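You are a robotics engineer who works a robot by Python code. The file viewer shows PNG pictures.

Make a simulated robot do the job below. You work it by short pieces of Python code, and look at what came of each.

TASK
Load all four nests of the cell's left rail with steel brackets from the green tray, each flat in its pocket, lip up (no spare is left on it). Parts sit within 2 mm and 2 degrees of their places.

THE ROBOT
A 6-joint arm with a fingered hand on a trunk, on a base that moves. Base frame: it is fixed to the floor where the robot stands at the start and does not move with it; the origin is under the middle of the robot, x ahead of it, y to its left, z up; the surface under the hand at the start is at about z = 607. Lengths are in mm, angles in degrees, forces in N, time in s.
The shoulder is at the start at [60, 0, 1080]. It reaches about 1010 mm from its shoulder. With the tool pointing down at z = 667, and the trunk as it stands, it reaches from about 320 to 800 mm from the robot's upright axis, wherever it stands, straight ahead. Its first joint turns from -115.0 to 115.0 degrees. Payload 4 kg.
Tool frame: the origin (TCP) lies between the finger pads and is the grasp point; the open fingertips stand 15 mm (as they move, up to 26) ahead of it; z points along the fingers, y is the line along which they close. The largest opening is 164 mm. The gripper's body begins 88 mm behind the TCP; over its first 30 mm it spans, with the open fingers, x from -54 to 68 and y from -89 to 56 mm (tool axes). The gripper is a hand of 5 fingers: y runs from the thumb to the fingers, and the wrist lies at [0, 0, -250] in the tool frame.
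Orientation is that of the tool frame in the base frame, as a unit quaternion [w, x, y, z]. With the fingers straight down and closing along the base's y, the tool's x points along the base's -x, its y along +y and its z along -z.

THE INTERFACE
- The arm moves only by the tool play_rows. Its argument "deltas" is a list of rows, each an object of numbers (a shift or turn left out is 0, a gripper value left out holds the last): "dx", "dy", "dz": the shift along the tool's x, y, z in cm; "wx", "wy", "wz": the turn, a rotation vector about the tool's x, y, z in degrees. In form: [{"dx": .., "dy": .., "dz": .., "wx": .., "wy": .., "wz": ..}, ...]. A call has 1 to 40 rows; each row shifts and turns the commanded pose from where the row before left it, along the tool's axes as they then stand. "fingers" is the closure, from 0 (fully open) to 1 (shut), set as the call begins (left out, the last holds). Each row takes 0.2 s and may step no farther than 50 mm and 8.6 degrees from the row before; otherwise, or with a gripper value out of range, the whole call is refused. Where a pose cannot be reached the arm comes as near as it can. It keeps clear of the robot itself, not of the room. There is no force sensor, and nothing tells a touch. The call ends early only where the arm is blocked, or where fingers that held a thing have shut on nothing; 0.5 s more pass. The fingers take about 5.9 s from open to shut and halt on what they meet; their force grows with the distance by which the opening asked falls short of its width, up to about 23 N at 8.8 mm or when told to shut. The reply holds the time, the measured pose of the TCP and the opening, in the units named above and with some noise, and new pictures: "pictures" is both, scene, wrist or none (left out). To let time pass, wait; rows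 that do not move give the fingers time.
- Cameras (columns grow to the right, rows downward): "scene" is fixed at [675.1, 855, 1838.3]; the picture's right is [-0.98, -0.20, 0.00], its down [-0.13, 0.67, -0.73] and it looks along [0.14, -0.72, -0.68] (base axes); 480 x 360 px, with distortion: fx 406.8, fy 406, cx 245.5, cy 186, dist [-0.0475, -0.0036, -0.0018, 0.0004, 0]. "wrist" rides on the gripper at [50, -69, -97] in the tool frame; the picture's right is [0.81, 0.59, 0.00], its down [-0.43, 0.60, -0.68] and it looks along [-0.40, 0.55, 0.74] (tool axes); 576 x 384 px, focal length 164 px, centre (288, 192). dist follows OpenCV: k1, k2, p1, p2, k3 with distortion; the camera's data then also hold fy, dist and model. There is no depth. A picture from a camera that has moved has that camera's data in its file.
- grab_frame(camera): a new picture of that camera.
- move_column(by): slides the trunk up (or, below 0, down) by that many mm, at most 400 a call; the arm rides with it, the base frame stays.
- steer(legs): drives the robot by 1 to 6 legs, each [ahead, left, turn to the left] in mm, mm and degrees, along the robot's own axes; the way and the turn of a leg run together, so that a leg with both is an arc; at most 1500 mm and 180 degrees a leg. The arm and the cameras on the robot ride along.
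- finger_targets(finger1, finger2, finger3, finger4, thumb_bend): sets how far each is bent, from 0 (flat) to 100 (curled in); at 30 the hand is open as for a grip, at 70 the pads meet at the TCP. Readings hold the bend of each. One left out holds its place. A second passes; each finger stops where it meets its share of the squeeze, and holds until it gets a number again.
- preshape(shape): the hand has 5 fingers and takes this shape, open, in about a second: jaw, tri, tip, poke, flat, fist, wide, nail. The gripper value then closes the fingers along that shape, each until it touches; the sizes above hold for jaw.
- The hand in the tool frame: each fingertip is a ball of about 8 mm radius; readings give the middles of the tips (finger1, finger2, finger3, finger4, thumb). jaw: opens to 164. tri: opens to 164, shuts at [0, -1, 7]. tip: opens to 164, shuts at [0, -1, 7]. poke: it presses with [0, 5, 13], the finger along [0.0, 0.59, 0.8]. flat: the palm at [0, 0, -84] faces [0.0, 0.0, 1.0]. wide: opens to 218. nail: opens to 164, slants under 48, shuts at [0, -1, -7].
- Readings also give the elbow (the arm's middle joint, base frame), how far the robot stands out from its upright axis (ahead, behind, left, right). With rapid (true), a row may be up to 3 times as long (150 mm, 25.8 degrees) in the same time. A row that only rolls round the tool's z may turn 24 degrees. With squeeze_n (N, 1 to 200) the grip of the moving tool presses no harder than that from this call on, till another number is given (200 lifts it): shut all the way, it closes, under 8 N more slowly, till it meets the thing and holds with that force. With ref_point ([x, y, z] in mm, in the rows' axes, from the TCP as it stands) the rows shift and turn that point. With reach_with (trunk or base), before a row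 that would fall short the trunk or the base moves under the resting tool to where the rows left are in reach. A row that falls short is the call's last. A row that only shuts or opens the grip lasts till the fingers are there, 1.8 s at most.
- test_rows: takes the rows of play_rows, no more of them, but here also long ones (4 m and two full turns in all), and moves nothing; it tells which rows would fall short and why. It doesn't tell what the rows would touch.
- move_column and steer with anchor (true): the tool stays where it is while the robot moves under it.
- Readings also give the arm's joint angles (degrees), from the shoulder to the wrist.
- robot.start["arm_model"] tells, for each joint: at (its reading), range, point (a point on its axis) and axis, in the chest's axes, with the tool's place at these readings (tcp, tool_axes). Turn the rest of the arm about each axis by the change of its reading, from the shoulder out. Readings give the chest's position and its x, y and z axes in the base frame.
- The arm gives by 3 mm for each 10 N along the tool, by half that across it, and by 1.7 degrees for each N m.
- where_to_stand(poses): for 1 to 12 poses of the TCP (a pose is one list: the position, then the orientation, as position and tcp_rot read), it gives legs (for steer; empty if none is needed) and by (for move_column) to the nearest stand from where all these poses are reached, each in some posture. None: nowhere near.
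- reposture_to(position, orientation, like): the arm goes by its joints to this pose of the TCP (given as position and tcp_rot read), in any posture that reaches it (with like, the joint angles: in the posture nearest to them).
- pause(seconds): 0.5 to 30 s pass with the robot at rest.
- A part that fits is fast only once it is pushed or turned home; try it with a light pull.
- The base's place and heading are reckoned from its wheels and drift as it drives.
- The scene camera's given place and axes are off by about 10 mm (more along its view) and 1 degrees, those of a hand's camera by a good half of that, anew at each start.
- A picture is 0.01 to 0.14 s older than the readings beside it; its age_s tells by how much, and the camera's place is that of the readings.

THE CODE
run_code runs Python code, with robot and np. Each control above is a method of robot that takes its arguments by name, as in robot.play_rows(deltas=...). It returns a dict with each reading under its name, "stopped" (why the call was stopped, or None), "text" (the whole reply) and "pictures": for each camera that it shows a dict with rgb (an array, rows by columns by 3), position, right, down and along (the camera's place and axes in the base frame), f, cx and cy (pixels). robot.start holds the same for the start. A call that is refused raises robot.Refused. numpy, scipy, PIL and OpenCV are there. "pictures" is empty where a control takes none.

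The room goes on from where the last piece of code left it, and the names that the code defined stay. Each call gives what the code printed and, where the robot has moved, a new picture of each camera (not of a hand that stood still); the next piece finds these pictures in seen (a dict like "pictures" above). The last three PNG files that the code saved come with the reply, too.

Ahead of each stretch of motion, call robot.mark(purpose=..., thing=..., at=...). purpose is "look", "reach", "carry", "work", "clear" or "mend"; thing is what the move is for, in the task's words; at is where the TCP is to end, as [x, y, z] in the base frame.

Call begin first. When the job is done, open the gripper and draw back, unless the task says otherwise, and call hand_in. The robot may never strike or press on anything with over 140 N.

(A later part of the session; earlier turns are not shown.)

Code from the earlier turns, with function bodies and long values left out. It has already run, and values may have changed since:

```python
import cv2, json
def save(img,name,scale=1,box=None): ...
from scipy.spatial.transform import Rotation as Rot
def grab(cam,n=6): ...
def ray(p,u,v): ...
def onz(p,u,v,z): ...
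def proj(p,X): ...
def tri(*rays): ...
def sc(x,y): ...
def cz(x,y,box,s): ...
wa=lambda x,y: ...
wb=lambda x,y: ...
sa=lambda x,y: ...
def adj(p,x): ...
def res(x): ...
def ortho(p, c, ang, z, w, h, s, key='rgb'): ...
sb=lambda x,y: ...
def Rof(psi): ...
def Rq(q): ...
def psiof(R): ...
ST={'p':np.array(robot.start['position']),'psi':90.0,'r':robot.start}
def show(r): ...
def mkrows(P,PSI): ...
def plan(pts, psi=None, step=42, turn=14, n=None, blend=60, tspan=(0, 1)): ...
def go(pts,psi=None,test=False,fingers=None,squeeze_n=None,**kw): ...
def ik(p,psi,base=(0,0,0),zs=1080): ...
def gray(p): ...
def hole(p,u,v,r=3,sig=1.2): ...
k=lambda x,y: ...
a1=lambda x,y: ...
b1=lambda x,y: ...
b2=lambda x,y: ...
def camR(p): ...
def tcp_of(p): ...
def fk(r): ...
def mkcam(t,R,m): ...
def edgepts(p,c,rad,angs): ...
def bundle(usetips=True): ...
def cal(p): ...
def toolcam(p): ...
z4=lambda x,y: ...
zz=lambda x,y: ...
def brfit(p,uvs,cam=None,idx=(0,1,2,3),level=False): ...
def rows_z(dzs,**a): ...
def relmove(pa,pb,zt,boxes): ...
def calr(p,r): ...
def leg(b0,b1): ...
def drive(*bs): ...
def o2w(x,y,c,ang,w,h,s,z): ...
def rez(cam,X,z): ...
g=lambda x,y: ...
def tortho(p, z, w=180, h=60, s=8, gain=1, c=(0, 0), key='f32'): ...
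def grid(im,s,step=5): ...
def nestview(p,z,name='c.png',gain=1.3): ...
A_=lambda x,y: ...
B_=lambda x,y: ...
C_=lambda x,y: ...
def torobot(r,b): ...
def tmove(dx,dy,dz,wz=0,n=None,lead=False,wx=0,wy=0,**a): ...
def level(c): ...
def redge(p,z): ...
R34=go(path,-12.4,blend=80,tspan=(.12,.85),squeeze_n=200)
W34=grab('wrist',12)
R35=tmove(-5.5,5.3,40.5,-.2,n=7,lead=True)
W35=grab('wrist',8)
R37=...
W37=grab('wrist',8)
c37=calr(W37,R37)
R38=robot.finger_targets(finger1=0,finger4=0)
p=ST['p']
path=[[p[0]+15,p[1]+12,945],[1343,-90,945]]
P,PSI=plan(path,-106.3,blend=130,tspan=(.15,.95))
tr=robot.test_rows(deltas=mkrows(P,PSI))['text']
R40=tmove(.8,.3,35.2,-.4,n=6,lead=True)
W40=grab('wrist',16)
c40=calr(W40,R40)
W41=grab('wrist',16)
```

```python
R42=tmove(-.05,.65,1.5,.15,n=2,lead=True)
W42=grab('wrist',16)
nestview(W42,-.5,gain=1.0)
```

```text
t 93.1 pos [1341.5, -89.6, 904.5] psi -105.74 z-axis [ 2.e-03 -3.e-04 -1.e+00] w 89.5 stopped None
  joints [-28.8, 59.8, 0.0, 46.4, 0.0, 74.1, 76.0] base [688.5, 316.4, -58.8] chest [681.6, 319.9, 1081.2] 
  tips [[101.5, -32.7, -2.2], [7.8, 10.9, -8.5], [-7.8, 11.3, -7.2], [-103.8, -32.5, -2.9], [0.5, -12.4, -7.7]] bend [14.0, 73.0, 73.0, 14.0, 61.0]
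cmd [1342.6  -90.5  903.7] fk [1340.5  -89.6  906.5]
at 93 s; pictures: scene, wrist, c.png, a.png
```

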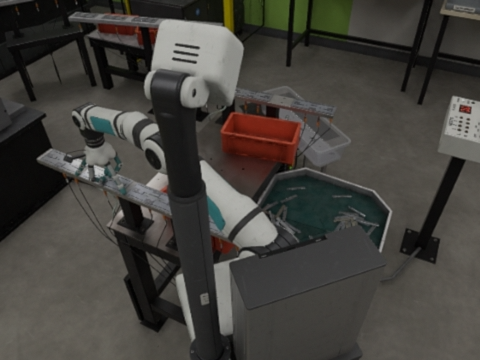

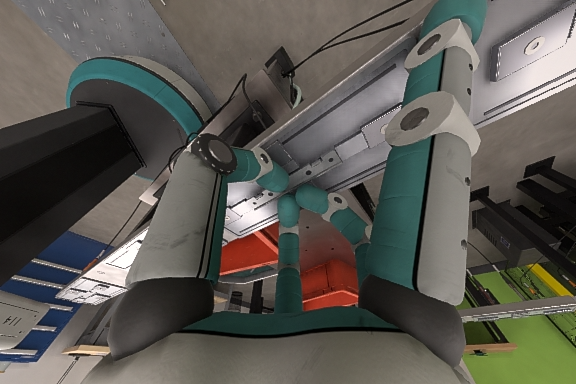

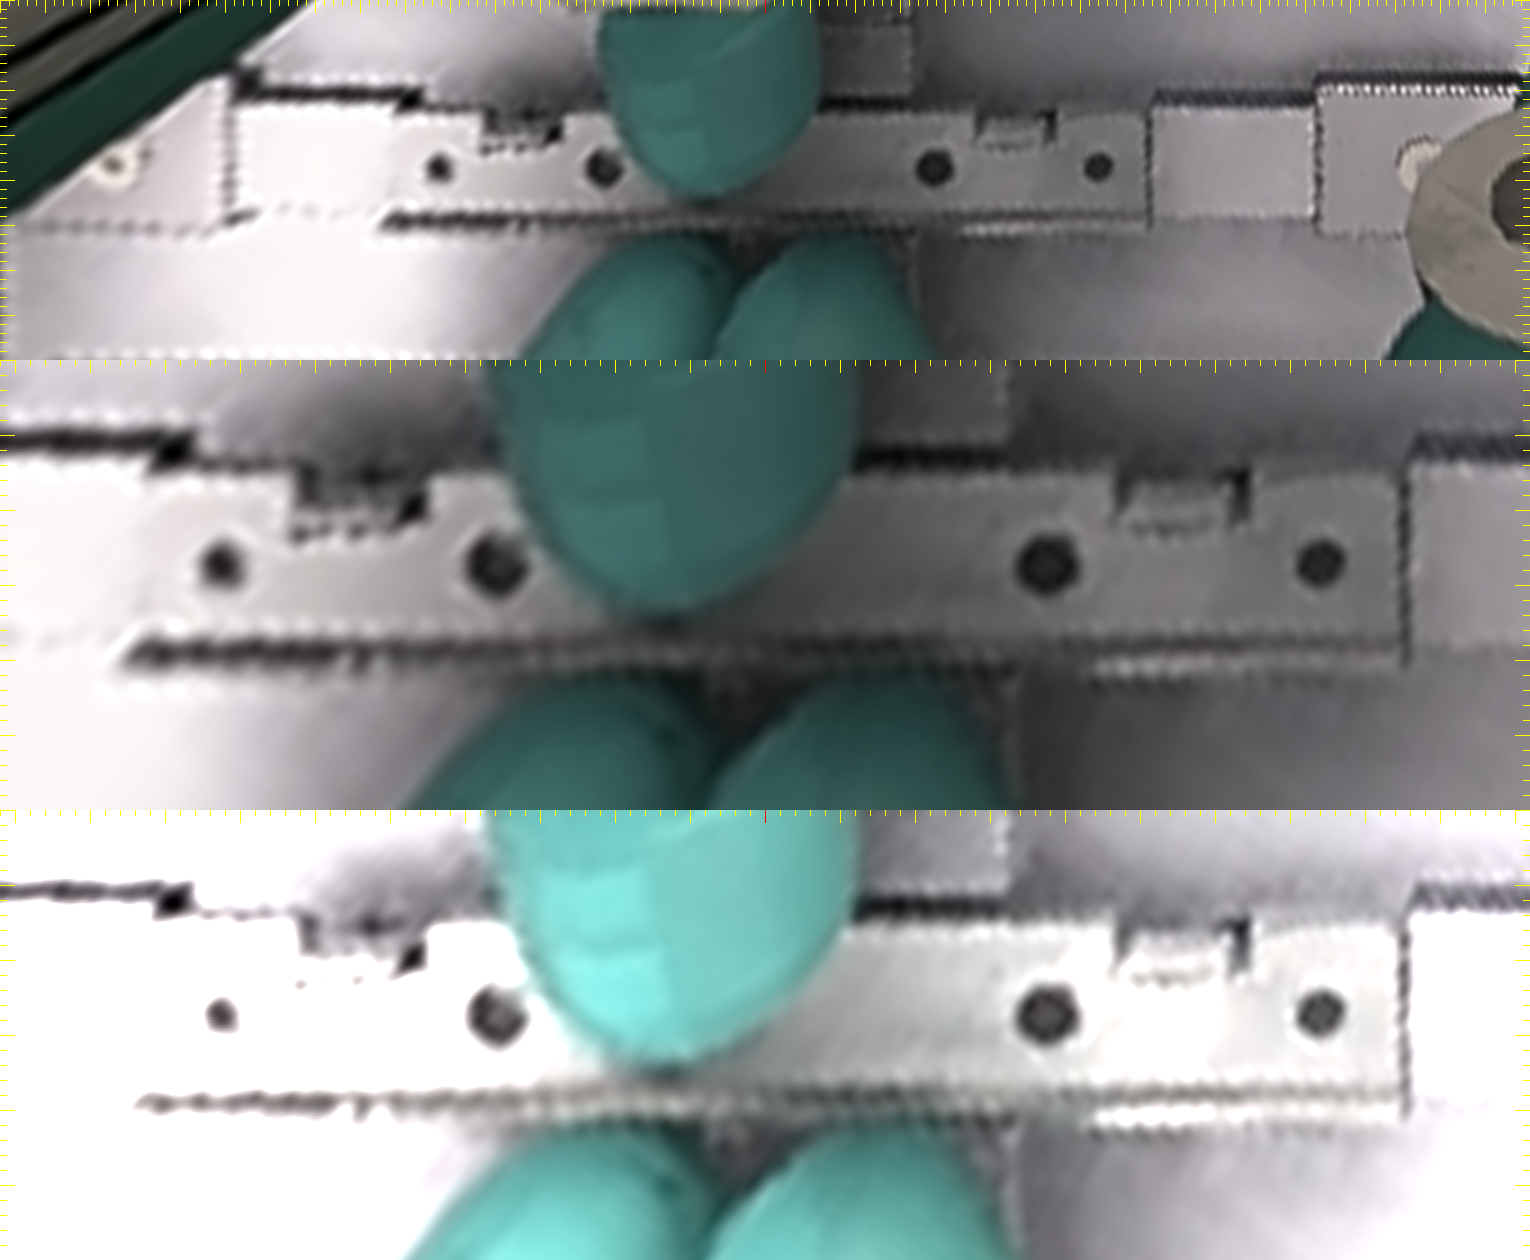

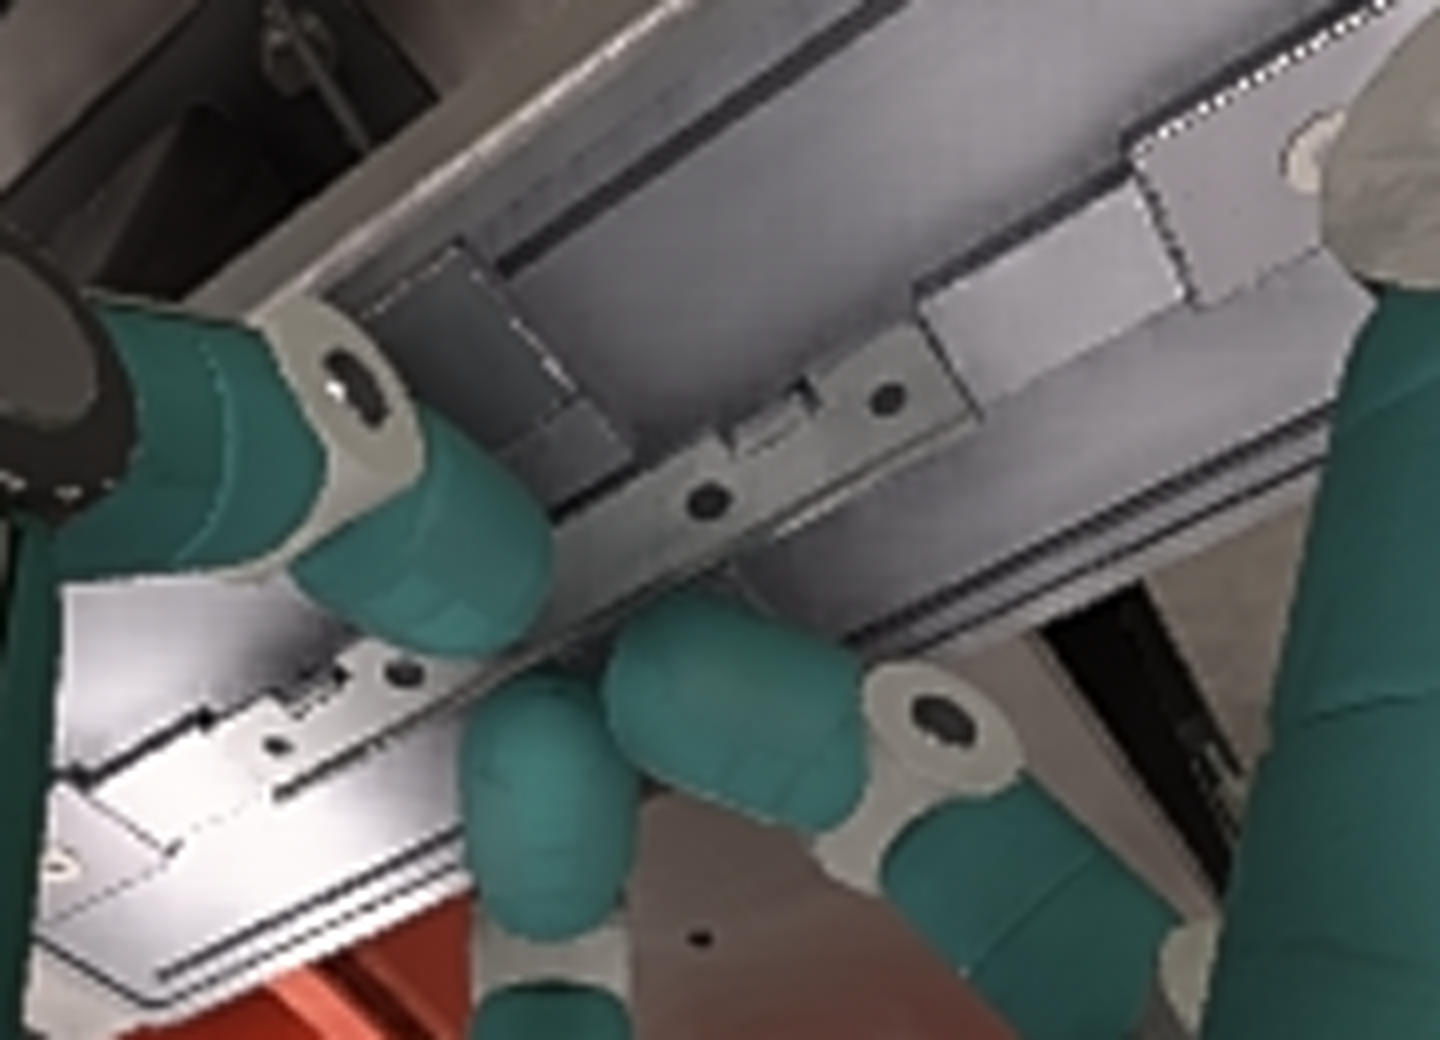

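```python
robot.mark(purpose='clear',thing='steel bracket in the third nest',at=[1341,-90,950])
R43=rows_z([0,0,0],fingers=0.85)
W43=grab('wrist',16)
nestview(W43,-1.5,gain=1.0)
# the tray round the next bracket, from earlier pictures
c34=calr(W34,R34)
ims=[ortho(c,(740,-390),0,610,260,280,2.9) for c in(c34,c37)]
for im in ims:
    for x in range(620,861,40):
        for y in range(-520,-259,40):
            q=(int(377+(x-740)*2.9),int(406-(y+390)*2.9));cv2.circle(im,q,1,(255,255,0),-1);cv2.putText(im,f'{x},{y}',q,0,.3,(255,255,0))
save(np.clip(np.hstack(ims)*1.4,0,255).astype(np.uint8),'b.png')
```

```text
t 95.0 pos [1341.5, -89.9, 904.7] psi -105.74 z-axis [ 0.0037 -0.0025 -1.    ] w 25.4 stopped None
  joints [-28.8, 59.6, 0.0, 46.8, -0.1, 73.8, 76.0] base [688.5, 316.4, -58.8] chest [681.8, 319.8, 1081.2] 
  tips [[107.9, -34.1, -5.7], [12.0, 16.1, -6.5], [-11.8, 16.8, -6.9], [-111.0, -36.5, -9.0], [-0.8, -20.3, -6.4]] bend [9.0, 70.0, 70.0, 0.0, 58.0]
at 95 s; pictures: scene, wrist, c.png, a.png, b.png
```

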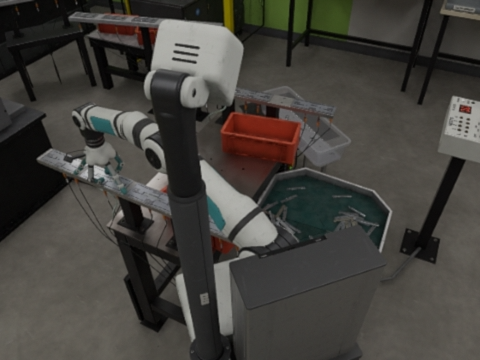

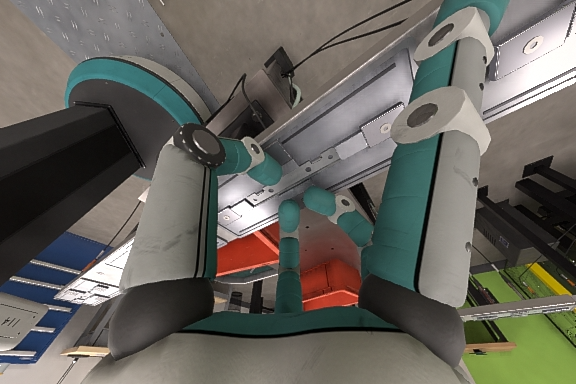

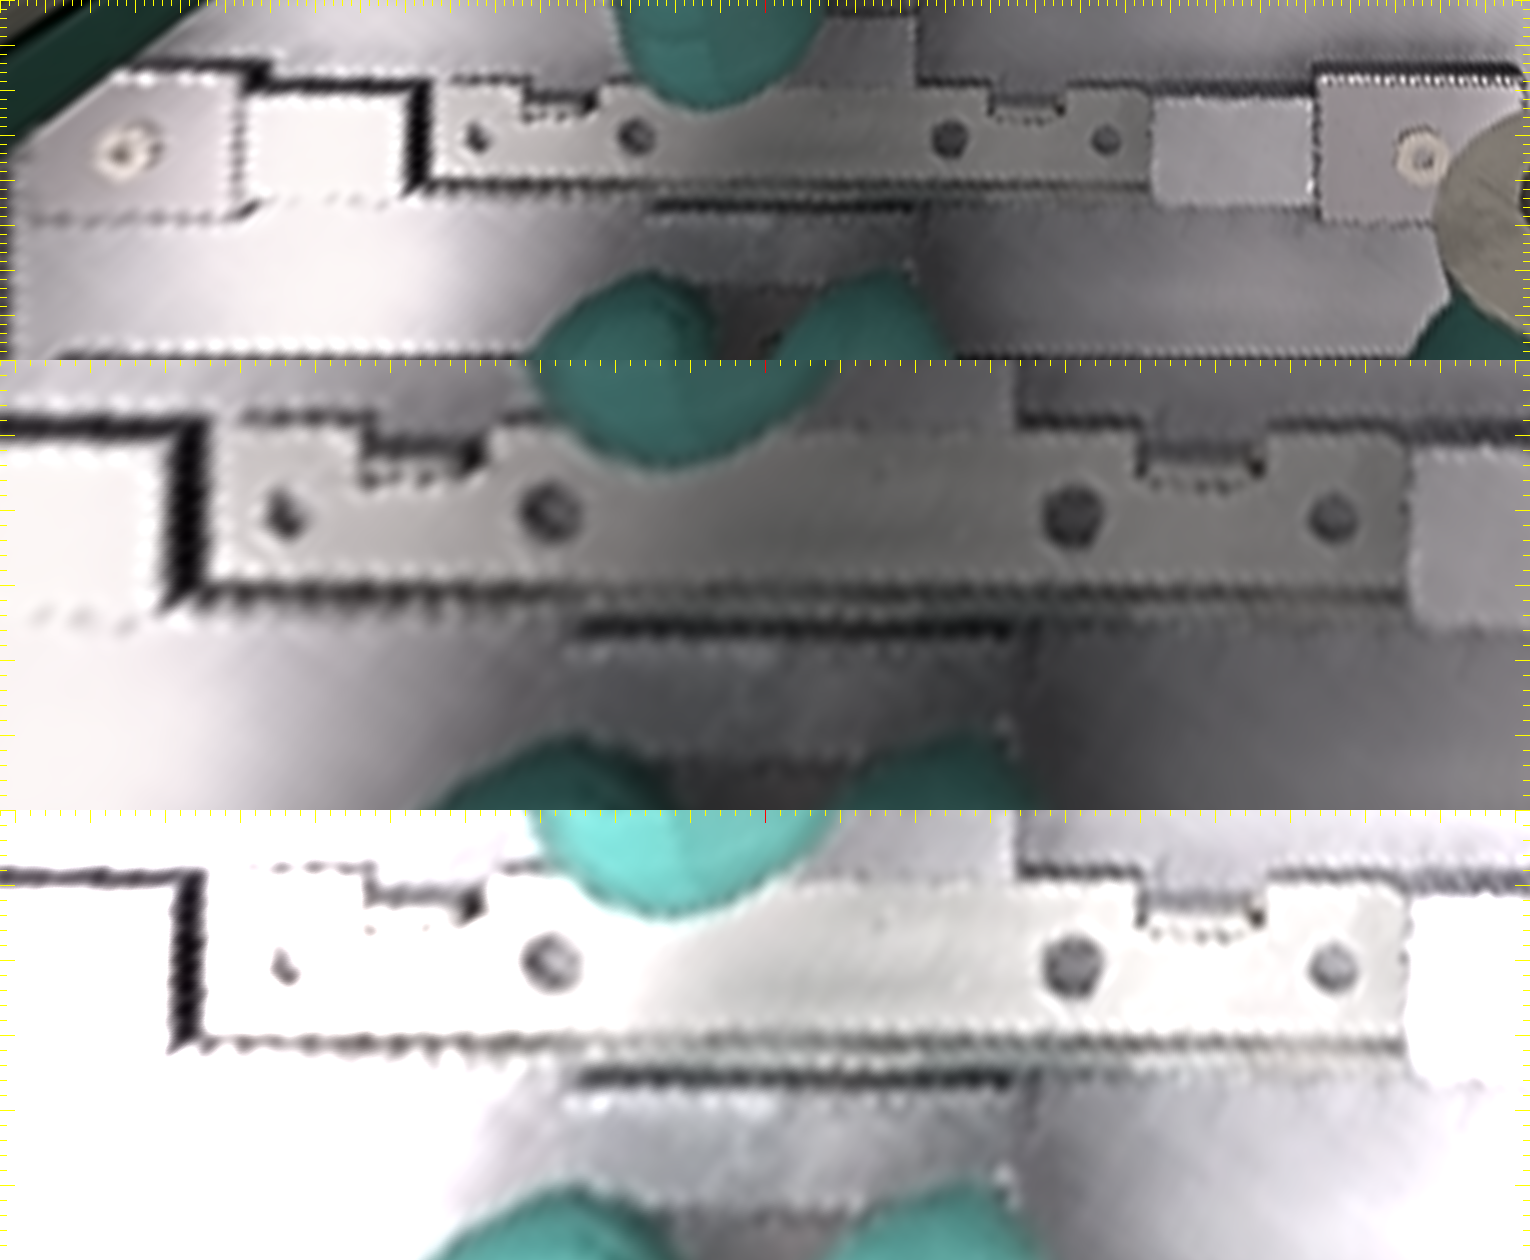

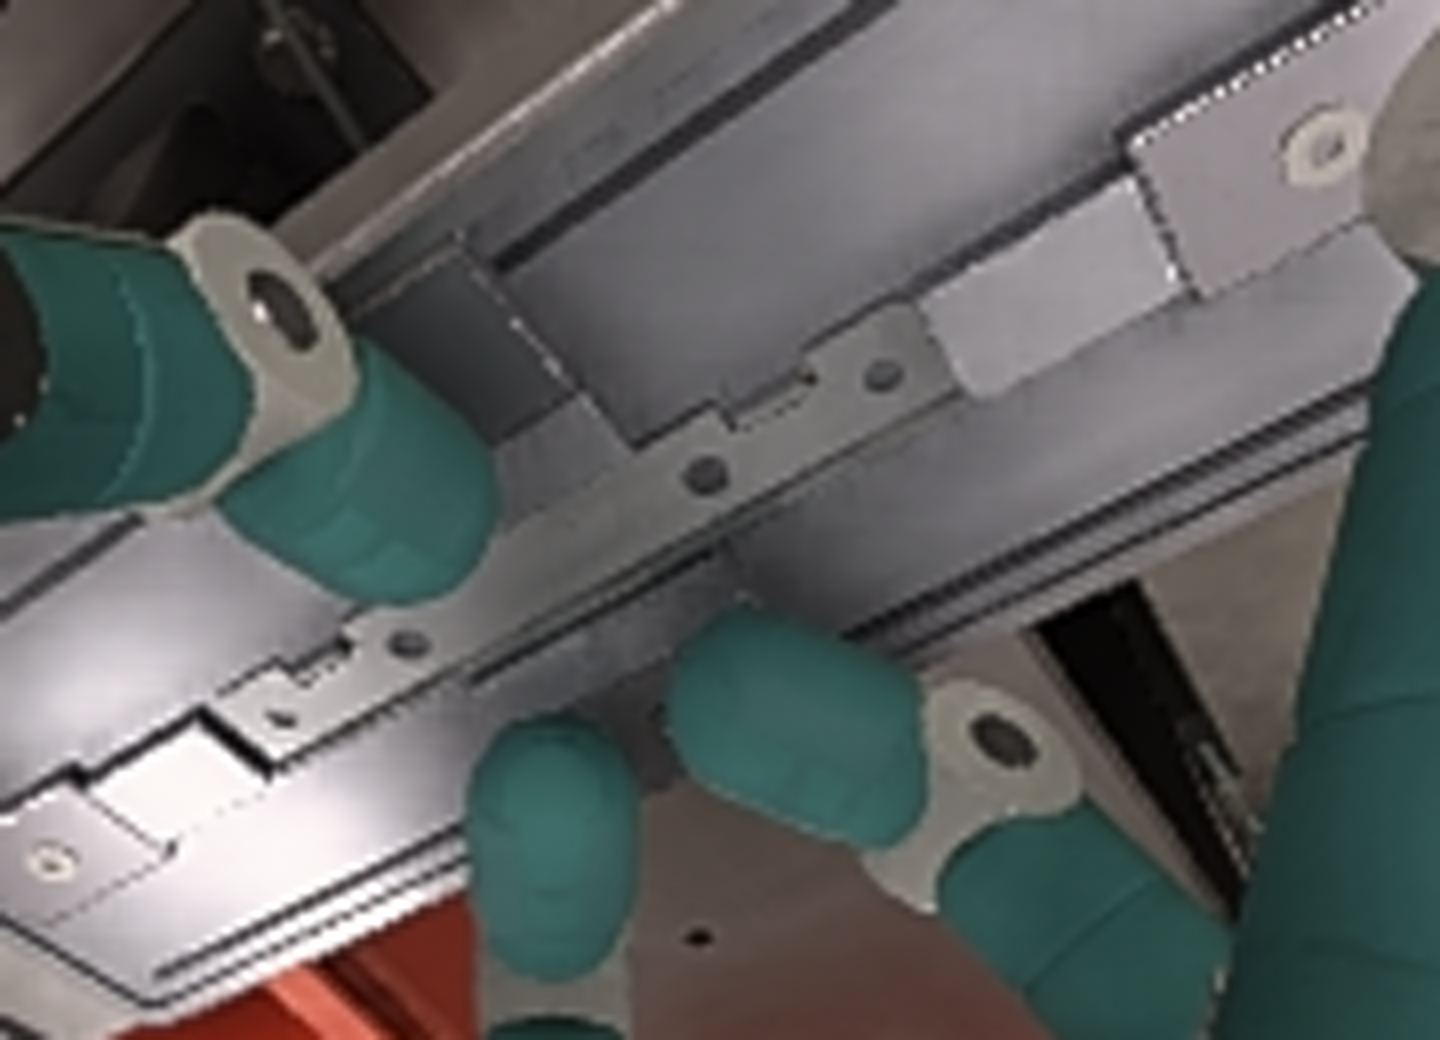

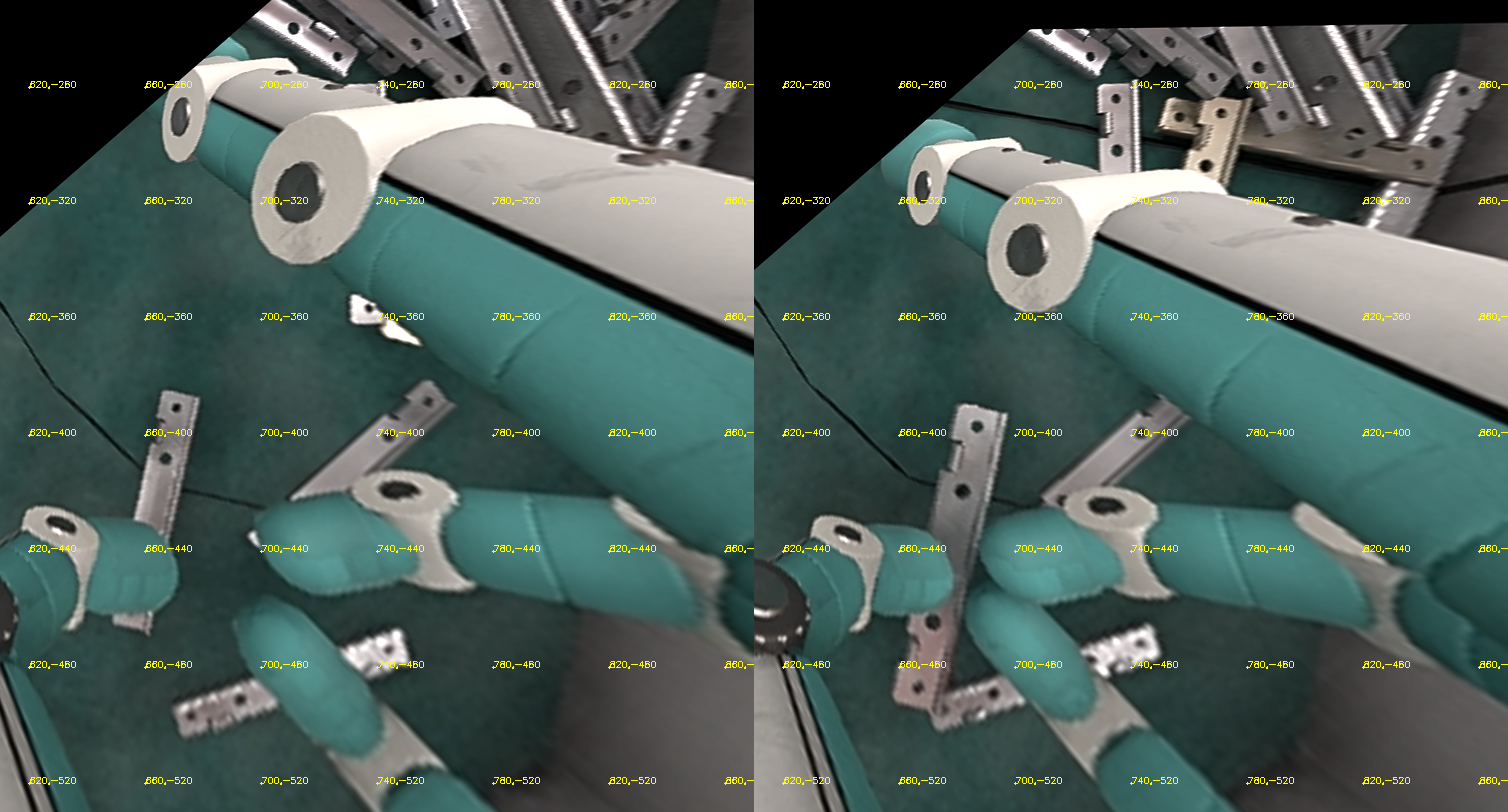

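```python
c43=calr(W43,R43);ST['p']=c43['tcp']-[0,0,1.5];ST['psi']=psiof(c43['R'])
p=ST['p'];path=[[p[0],p[1],950],[770,-390,950],[731.3,-414.3,790],[731.3,-414.3,645]]
kw=dict(blend=80,tspan=(.12,.8))
P,PSI=plan(path,-48.4,**kw);tr=robot.test_rows(deltas=mkrows(P,PSI))['text'];print(tr,P[:4].round())
if tr.startswith('every'):
    robot.mark(purpose='reach',thing='fourth steel bracket in the green tray',at=[731,-414,607])
    R44=go(path,-48.4,squeeze_n=200,**kw)
    W44=grab('wrist',12);c44=calr(W44,R44);print(c44['tcp'],level(c44))
    im=grid(tortho(W44,c44['tcp'][2]-610,280,160,5.5),5.5)
    for x,y,_ in R44['fingertips']:cv2.circle(im,(int(770+x*5.5),int(440+y*5.5)),30,(255,0,0),1)
    save(im,'a.png')
```

```text
every row is in reach
fingertips at the last pose, as now bent (base frame): [[789.0, -315.0, 650.0], [751.0, -417.0, 651.0], [734.0, -434.0, 652.0], [624.0, -459.0, 653.0], [718.0, -397.0, 651.0]] [[1341.  -90.  904.]
 [1341.  -90.  918.]
 [1330.  -95.  941.]
 [1294. -115.  949.]]
t 100.5 pos [731.6, -410.9, 643.9] psi -48.78 z-axis [ 0.0026 -0.0012 -1.    ] w 24.9 stopped None
  joints [30.0, 75.5, 0.0, 56.2, -0.5, 48.2, -39.4] base [688.5, 316.4, -58.8] chest [680.3, 318.5, 1081.3] 
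  tips [[113.3, -36.1, -11.0], [11.1, 16.5, -7.2], [-12.0, 17.0, -7.5], [-111.0, -36.5, -9.0], [0.0, -19.7, -6.9]] bend [0.0, 70.0, 70.0, 0.0, 58.0]
[ 730.67849158 -412.20922268  644.72571759] (np.float64(0.2575802885381357), np.float64(-0.007334660115455315))
at 100 s; pictures: scene, wrist, a.png
```

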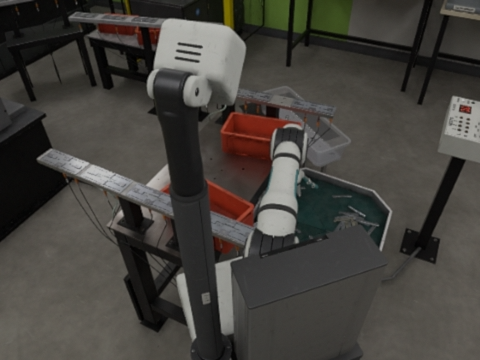

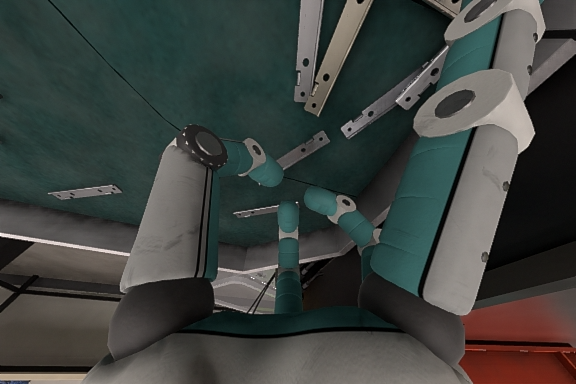

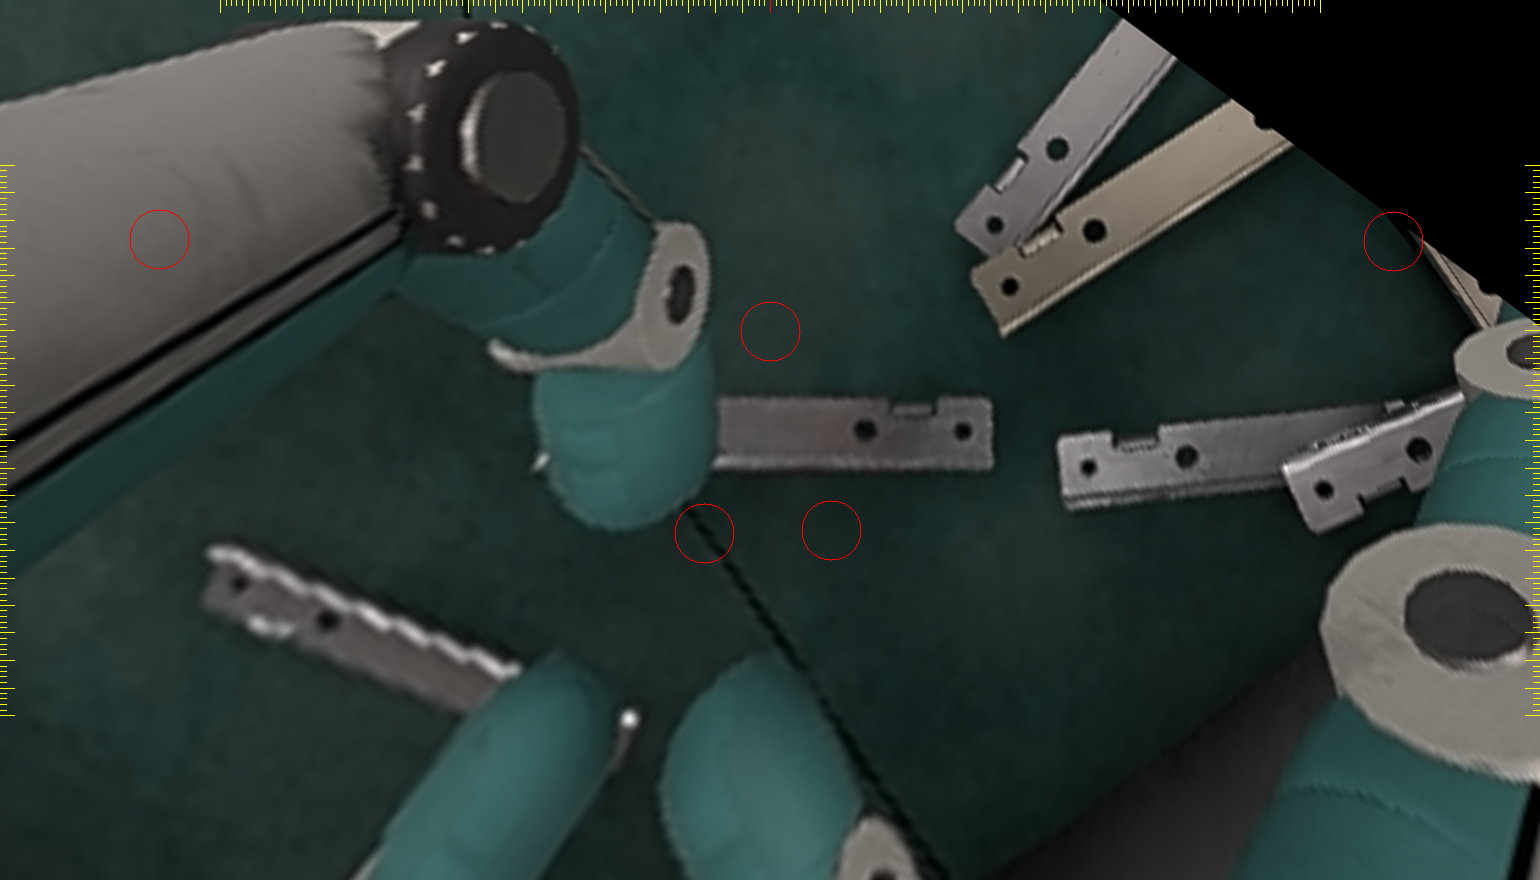

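```python
R45=tmove(-2.8,-.3,39.9,.4,n=7,lead=True)
W45=grab('wrist',8)
save(W45['rgb'],'b.png',2.5)
save(np.vstack([grid(tortho(p,-2.6,100,30,15,gain=1.3),15) for p in(W35,W45)]),'a.png')
```

```text
t 102.4 pos [728.1, -414.8, 606.8] psi -48.78 z-axis [ 6.3e-03  2.0e-04 -1.0e+00] w 25.6 stopped None
  joints [30.3, 81.6, 0.0, 50.2, -0.3, 48.4, -39.8] base [688.5, 316.4, -58.8] chest [680.1, 318.6, 1081.3] 
  tips [[113.8, -37.2, -12.1], [11.1, 16.5, -7.2], [-11.9, 16.5, -7.5], [-111.0, -36.5, -9.0], [0.4, -19.9, -9.1]] bend [0.0, 70.0, 70.0, 0.0, 58.0]
cmd [ 729.  -415.9  605.1] fk [ 727.8 -414.1  606.6]
at 103 s; pictures: scene, wrist, b.png, a.png
```

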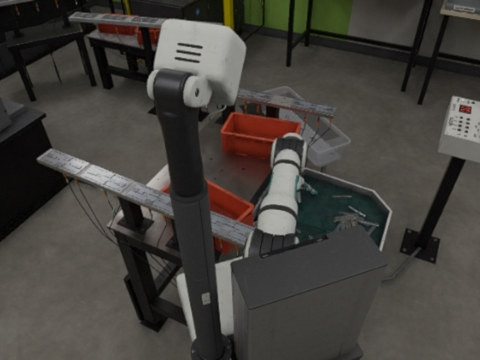

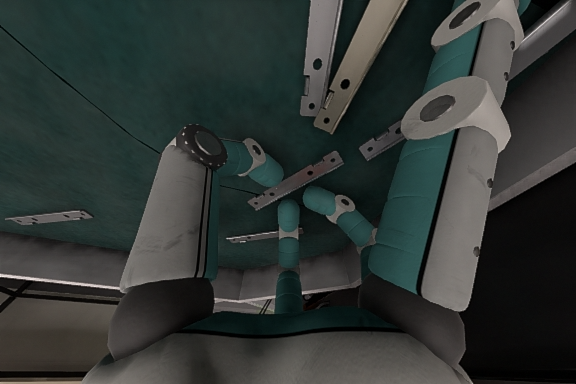

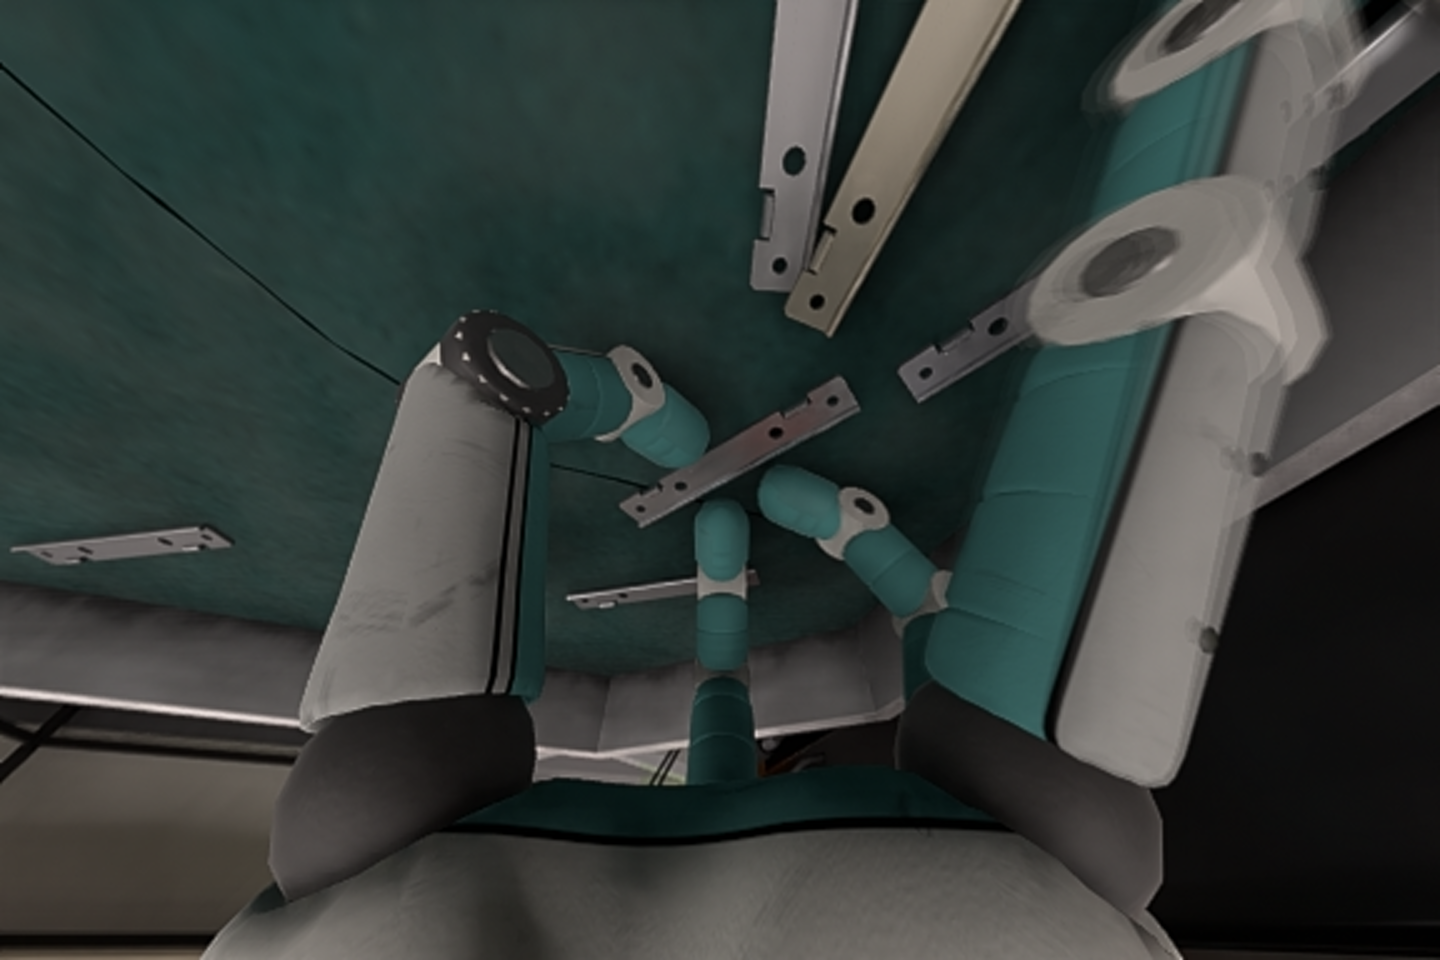

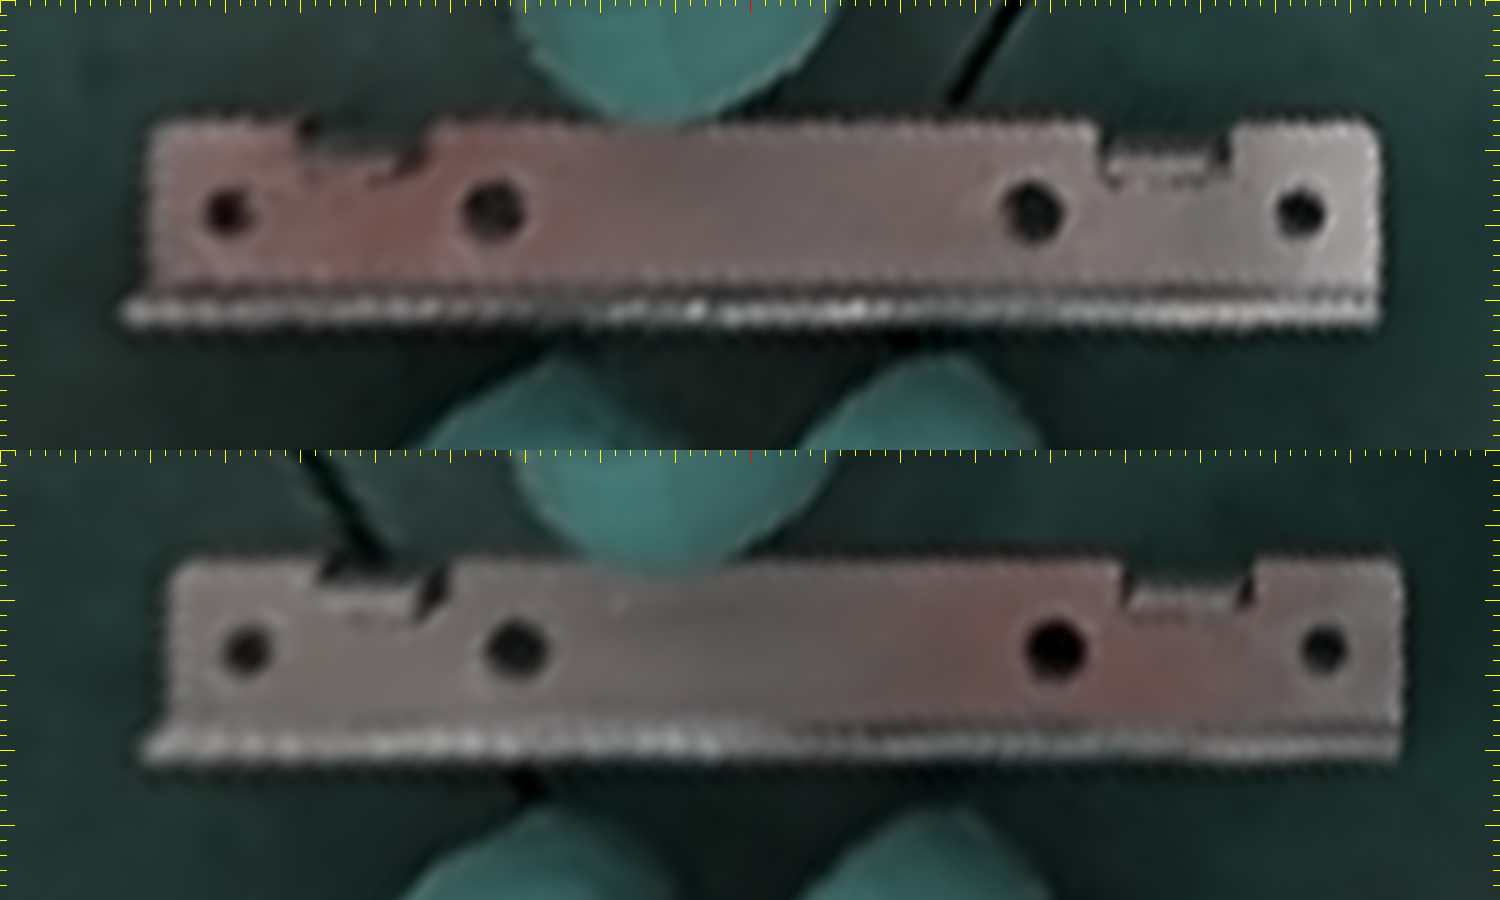

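```python
R46=rows_z([-.6,0,0,0,0,0],fingers=0.96,squeeze_n=5)
W46=grab('wrist',4)
if 10.5<R46['grip_width']<15:
    robot.mark(purpose='carry',thing='fourth steel bracket to the fourth nest of the left rail',at=[1536,-146,906])
    R47=rows_z([2,3,4,6,8,8])
W47=grab('wrist',8)
save(W47['rgb'],'b.png',2.5)
save(np.vstack([grid(tortho(p,-2,100,30,15,gain=1.3),15) for p in(W46,W47)]),'a.png')
```

```text
t 106.5 pos [729.0, -414.4, 608.8] psi -48.78 z-axis [-0.0014  0.0037 -1.    ] w 11.4 stopped None
  joints [30.1, 81.6, 0.0, 49.9, -0.7, 48.8, -39.4] base [688.5, 316.4, -58.8] chest [680.2, 319.0, 1081.3] 
  tips [[105.9, -35.1, -4.7], [6.6, 9.9, -7.8], [-6.6, 11.3, -8.1], [-107.2, -33.9, -4.1], [-0.3, -13.2, -7.6]] bend [11.0, 73.0, 73.0, 11.0, 62.0]
t 108.3 pos [728.2, -413.5, 634.6] psi -48.78 z-axis [ 0.0014 -0.0037 -1.    ] w 11.5 stopped None
  joints [30.2, 77.1, 0.0, 54.7, -0.5, 48.2, -39.5] base [688.5, 316.3, -58.8] chest [680.3, 318.4, 1081.2] 
  tips [[99.4, -32.8, -0.4], [8.4, 10.6, -7.8], [-6.6, 11.3, -8.1], [-99.3, -32.2, 0.0], [0.1, -12.9, -8.3]] bend [17.0, 73.0, 73.0, 16.0, 61.0]
at 108 s; pictures: scene, wrist, b.png, a.png
```

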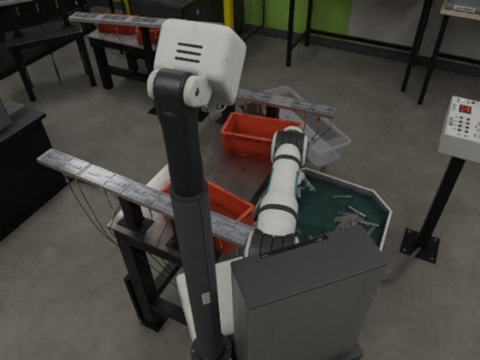

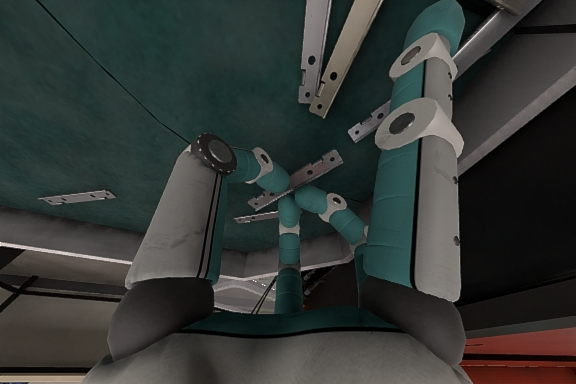

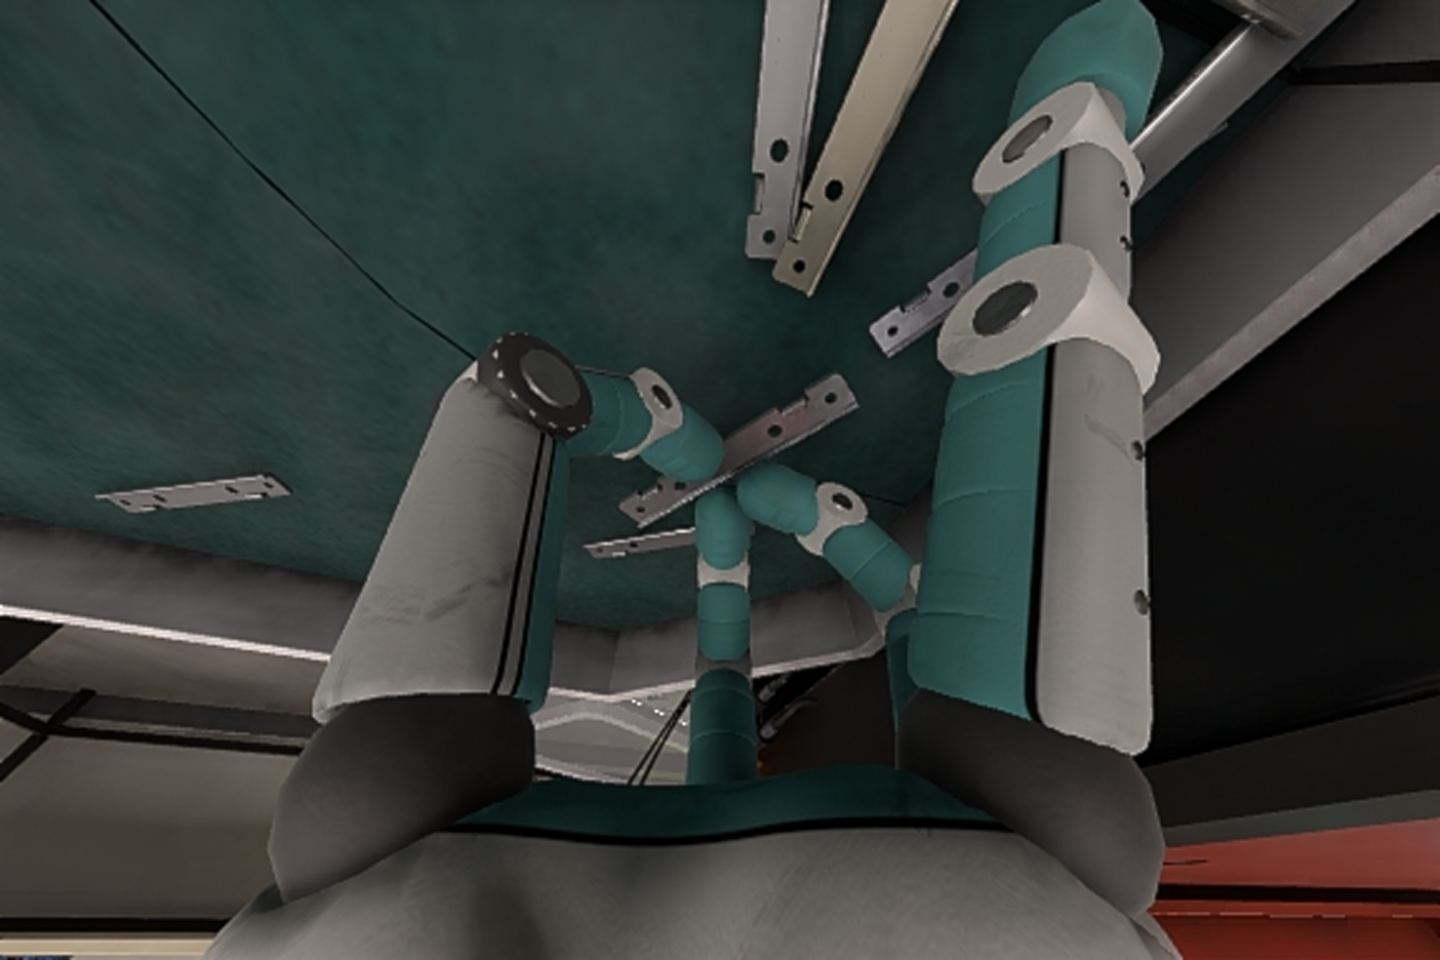

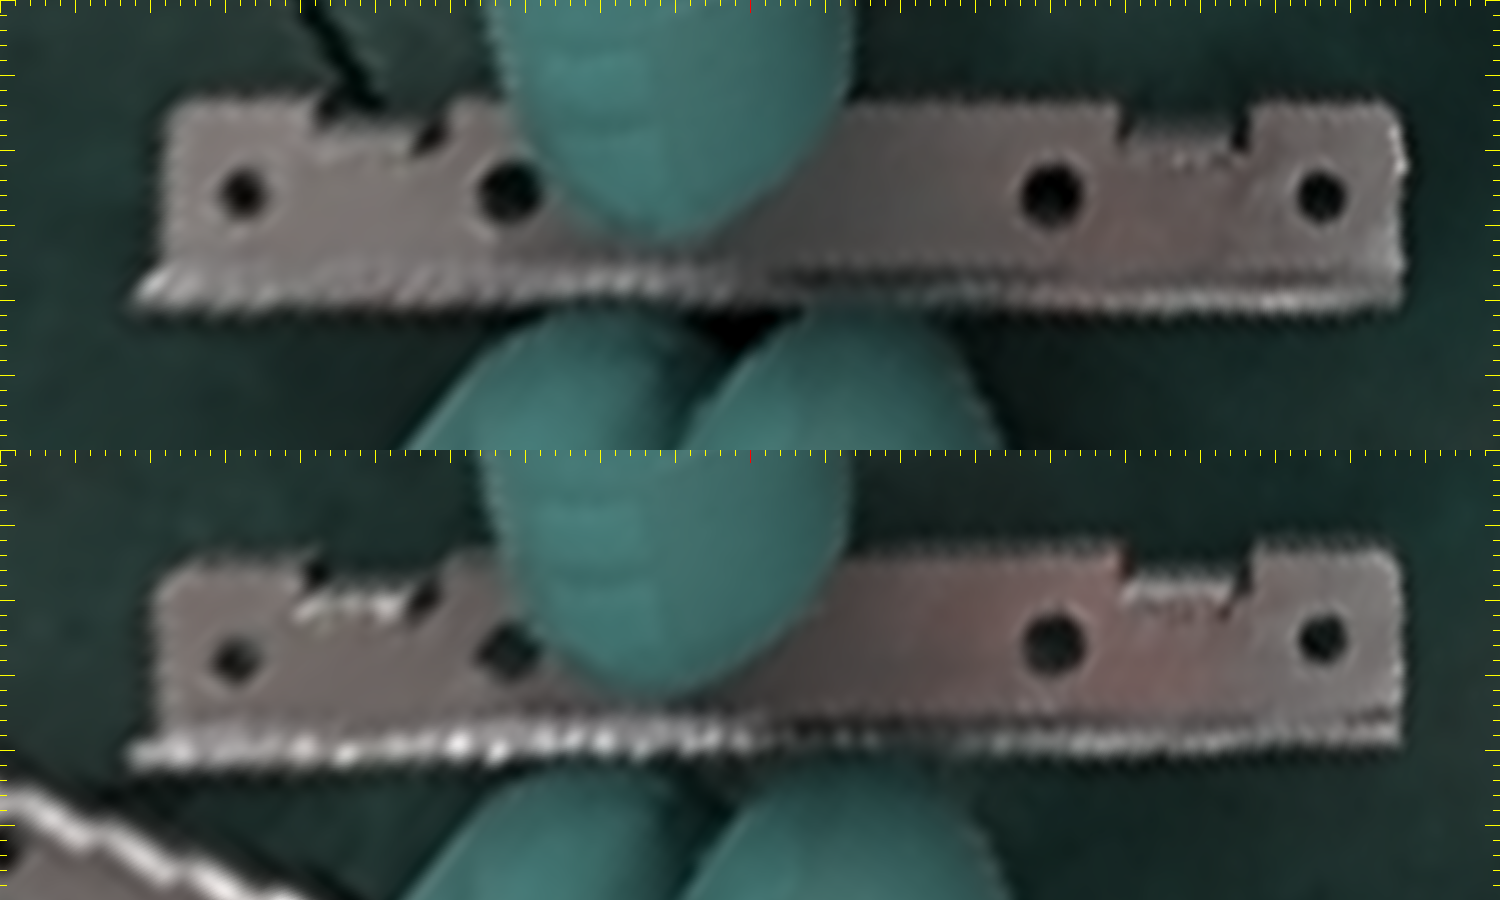

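```python
s4=onz(c43,533,45.3,906.7);n4=s4[:2]+72.75*np.array([np.cos(np.radians(-16.2)),np.sin(np.radians(-16.2))]);print(n4)
c47=calr(W47,R47)
R48=robot.finger_targets(finger1=0,finger4=0);show(R48)
b0=R48['robot x, y, heading'];b1=(1040,432,-50)
q=np.array(b0[:2])+Rot.from_euler('z',b0[2]-b1[2],degrees=True).apply(np.r_[n4-b1[:2],0])[:2];psi=-106.2+b0[2]-b1[2];print(q,psi)
ST['p']=c47['tcp'].copy();ST['psi']=psiof(c47['R']);p=ST['p']
path=[[p[0],p[1]+5,952],[q[0],q[1],952]];kw=dict(blend=120,tspan=(.2,1))
P,PSI=plan(path,psi,**kw);tr=robot.test_rows(deltas=mkrows(P,PSI))['text'];print(tr)
if tr.startswith('every') and np.linalg.norm(n4-[1536,-145])<15:
    robot.mark(purpose='carry',thing='fourth steel bracket to the fourth nest of the left rail',at=[float(n4[0]),float(n4[1]),906])
    R49=go(path,psi,**kw)
    W49=grab('wrist',4);save(W49['rgb'],'b.png',2.5)
    if not R49['stopped'] and R49['fingertips'][4][1]<-11.6:
        R50=drive((840,440,-55),b1)
        W50=grab('wrist',12);c50=calr(W50,R50);print(c50['tcp'],psiof(c50['R']),level(c50),R50['chest axes'])
        save(grid(tortho(W50,c50['tcp'][2]-906.7,190,110,8),8),'c.png')
        save(np.vstack([grid(tortho(p,-2.6,100,30,15),15) for p in(W47,W49,W50)]),'a.png')
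```

```text
[1542.43655538 -146.23081859]
t 109.2 pos [728.3, -414.0, 634.6] psi -48.78 z-axis [ 0.0014 -0.0037 -1.    ] w 86.7 stopped None
  joints [30.2, 77.1, 0.0, 54.5, -0.5, 48.3, -39.5] base [688.5, 316.4, -58.8] chest [680.3, 318.4, 1081.2] 
  tips [[99.4, -32.8, -0.4], [7.2, 10.9, -8.4], [-7.6, 10.5, -8.2], [-99.3, -32.2, 0.0], [0.1, -12.9, -8.3]] bend [17.0, 73.0, 73.0, 16.0, 61.0]
[1096.56093856 -331.88978256] -115.0
every row is in reach
fingertips at the last pose, as now bent (base frame): [[1201.0, -347.0, 952.0], [1099.0, -348.0, 960.0], [1086.0, -341.0, 960.0], [1021.0, -263.0, 952.0], [1103.0, -323.0, 960.0]]
t 113.9 pos [1096.3, -336.3, 950.8] psi -115.18 z-axis [-0.0011  0.0043 -1.    ] w 86.6 stopped None
  joints [-1.1, 55.7, 0.0, 47.0, -0.3, 77.7, 57.8] base [688.5, 316.4, -58.8] chest [680.9, 318.1, 1081.4] 
  tips [[99.4, -32.8, -0.4], [7.2, 10.9, -8.4], [-7.6, 10.5, -8.2], [-99.3, -32.2, 0.0], [0.1, -12.9, -8.3]] bend [17.0, 73.0, 73.0, 16.0, 61.0]
[[-20.8 194.4   3.8]
 [128.1 153.8   5. ]]
t 117.2 pos [1544.7, -151.0, 951.5] psi -106.55 z-axis [-2.e-03  3.e-04 -1.e+00] w 86.6 stopped None
  joints [0.3, 52.1, 0.0, 52.0, 0.6, 75.6, 56.2] base [1039.0, 434.2, -49.7] chest [1053.6, 434.2, 1082.9] 
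  tips [[99.4, -32.8, -0.4], [7.2, 10.9, -8.4], [-7.6, 10.5, -8.2], [-99.3, -32.2, 0.0], [0.1, -12.9, -8.3]] bend [17.0, 73.0, 73.0, 16.0, 61.0]
cmd [1544.5 -141.4  952. ] -105.9
[1544.17079487 -150.68821125  952.19331083] -106.49519961796115 (np.float64(-0.01428280707355452), np.float64(0.15074556703219266)) [[0.6451, -0.764, -0.0081], [0.7639, 0.6452, -0.0109], [0.0136, 0.0008, 0.9999]]
at 117 s; pictures: scene, wrist, b.png, c.png, a.png
```

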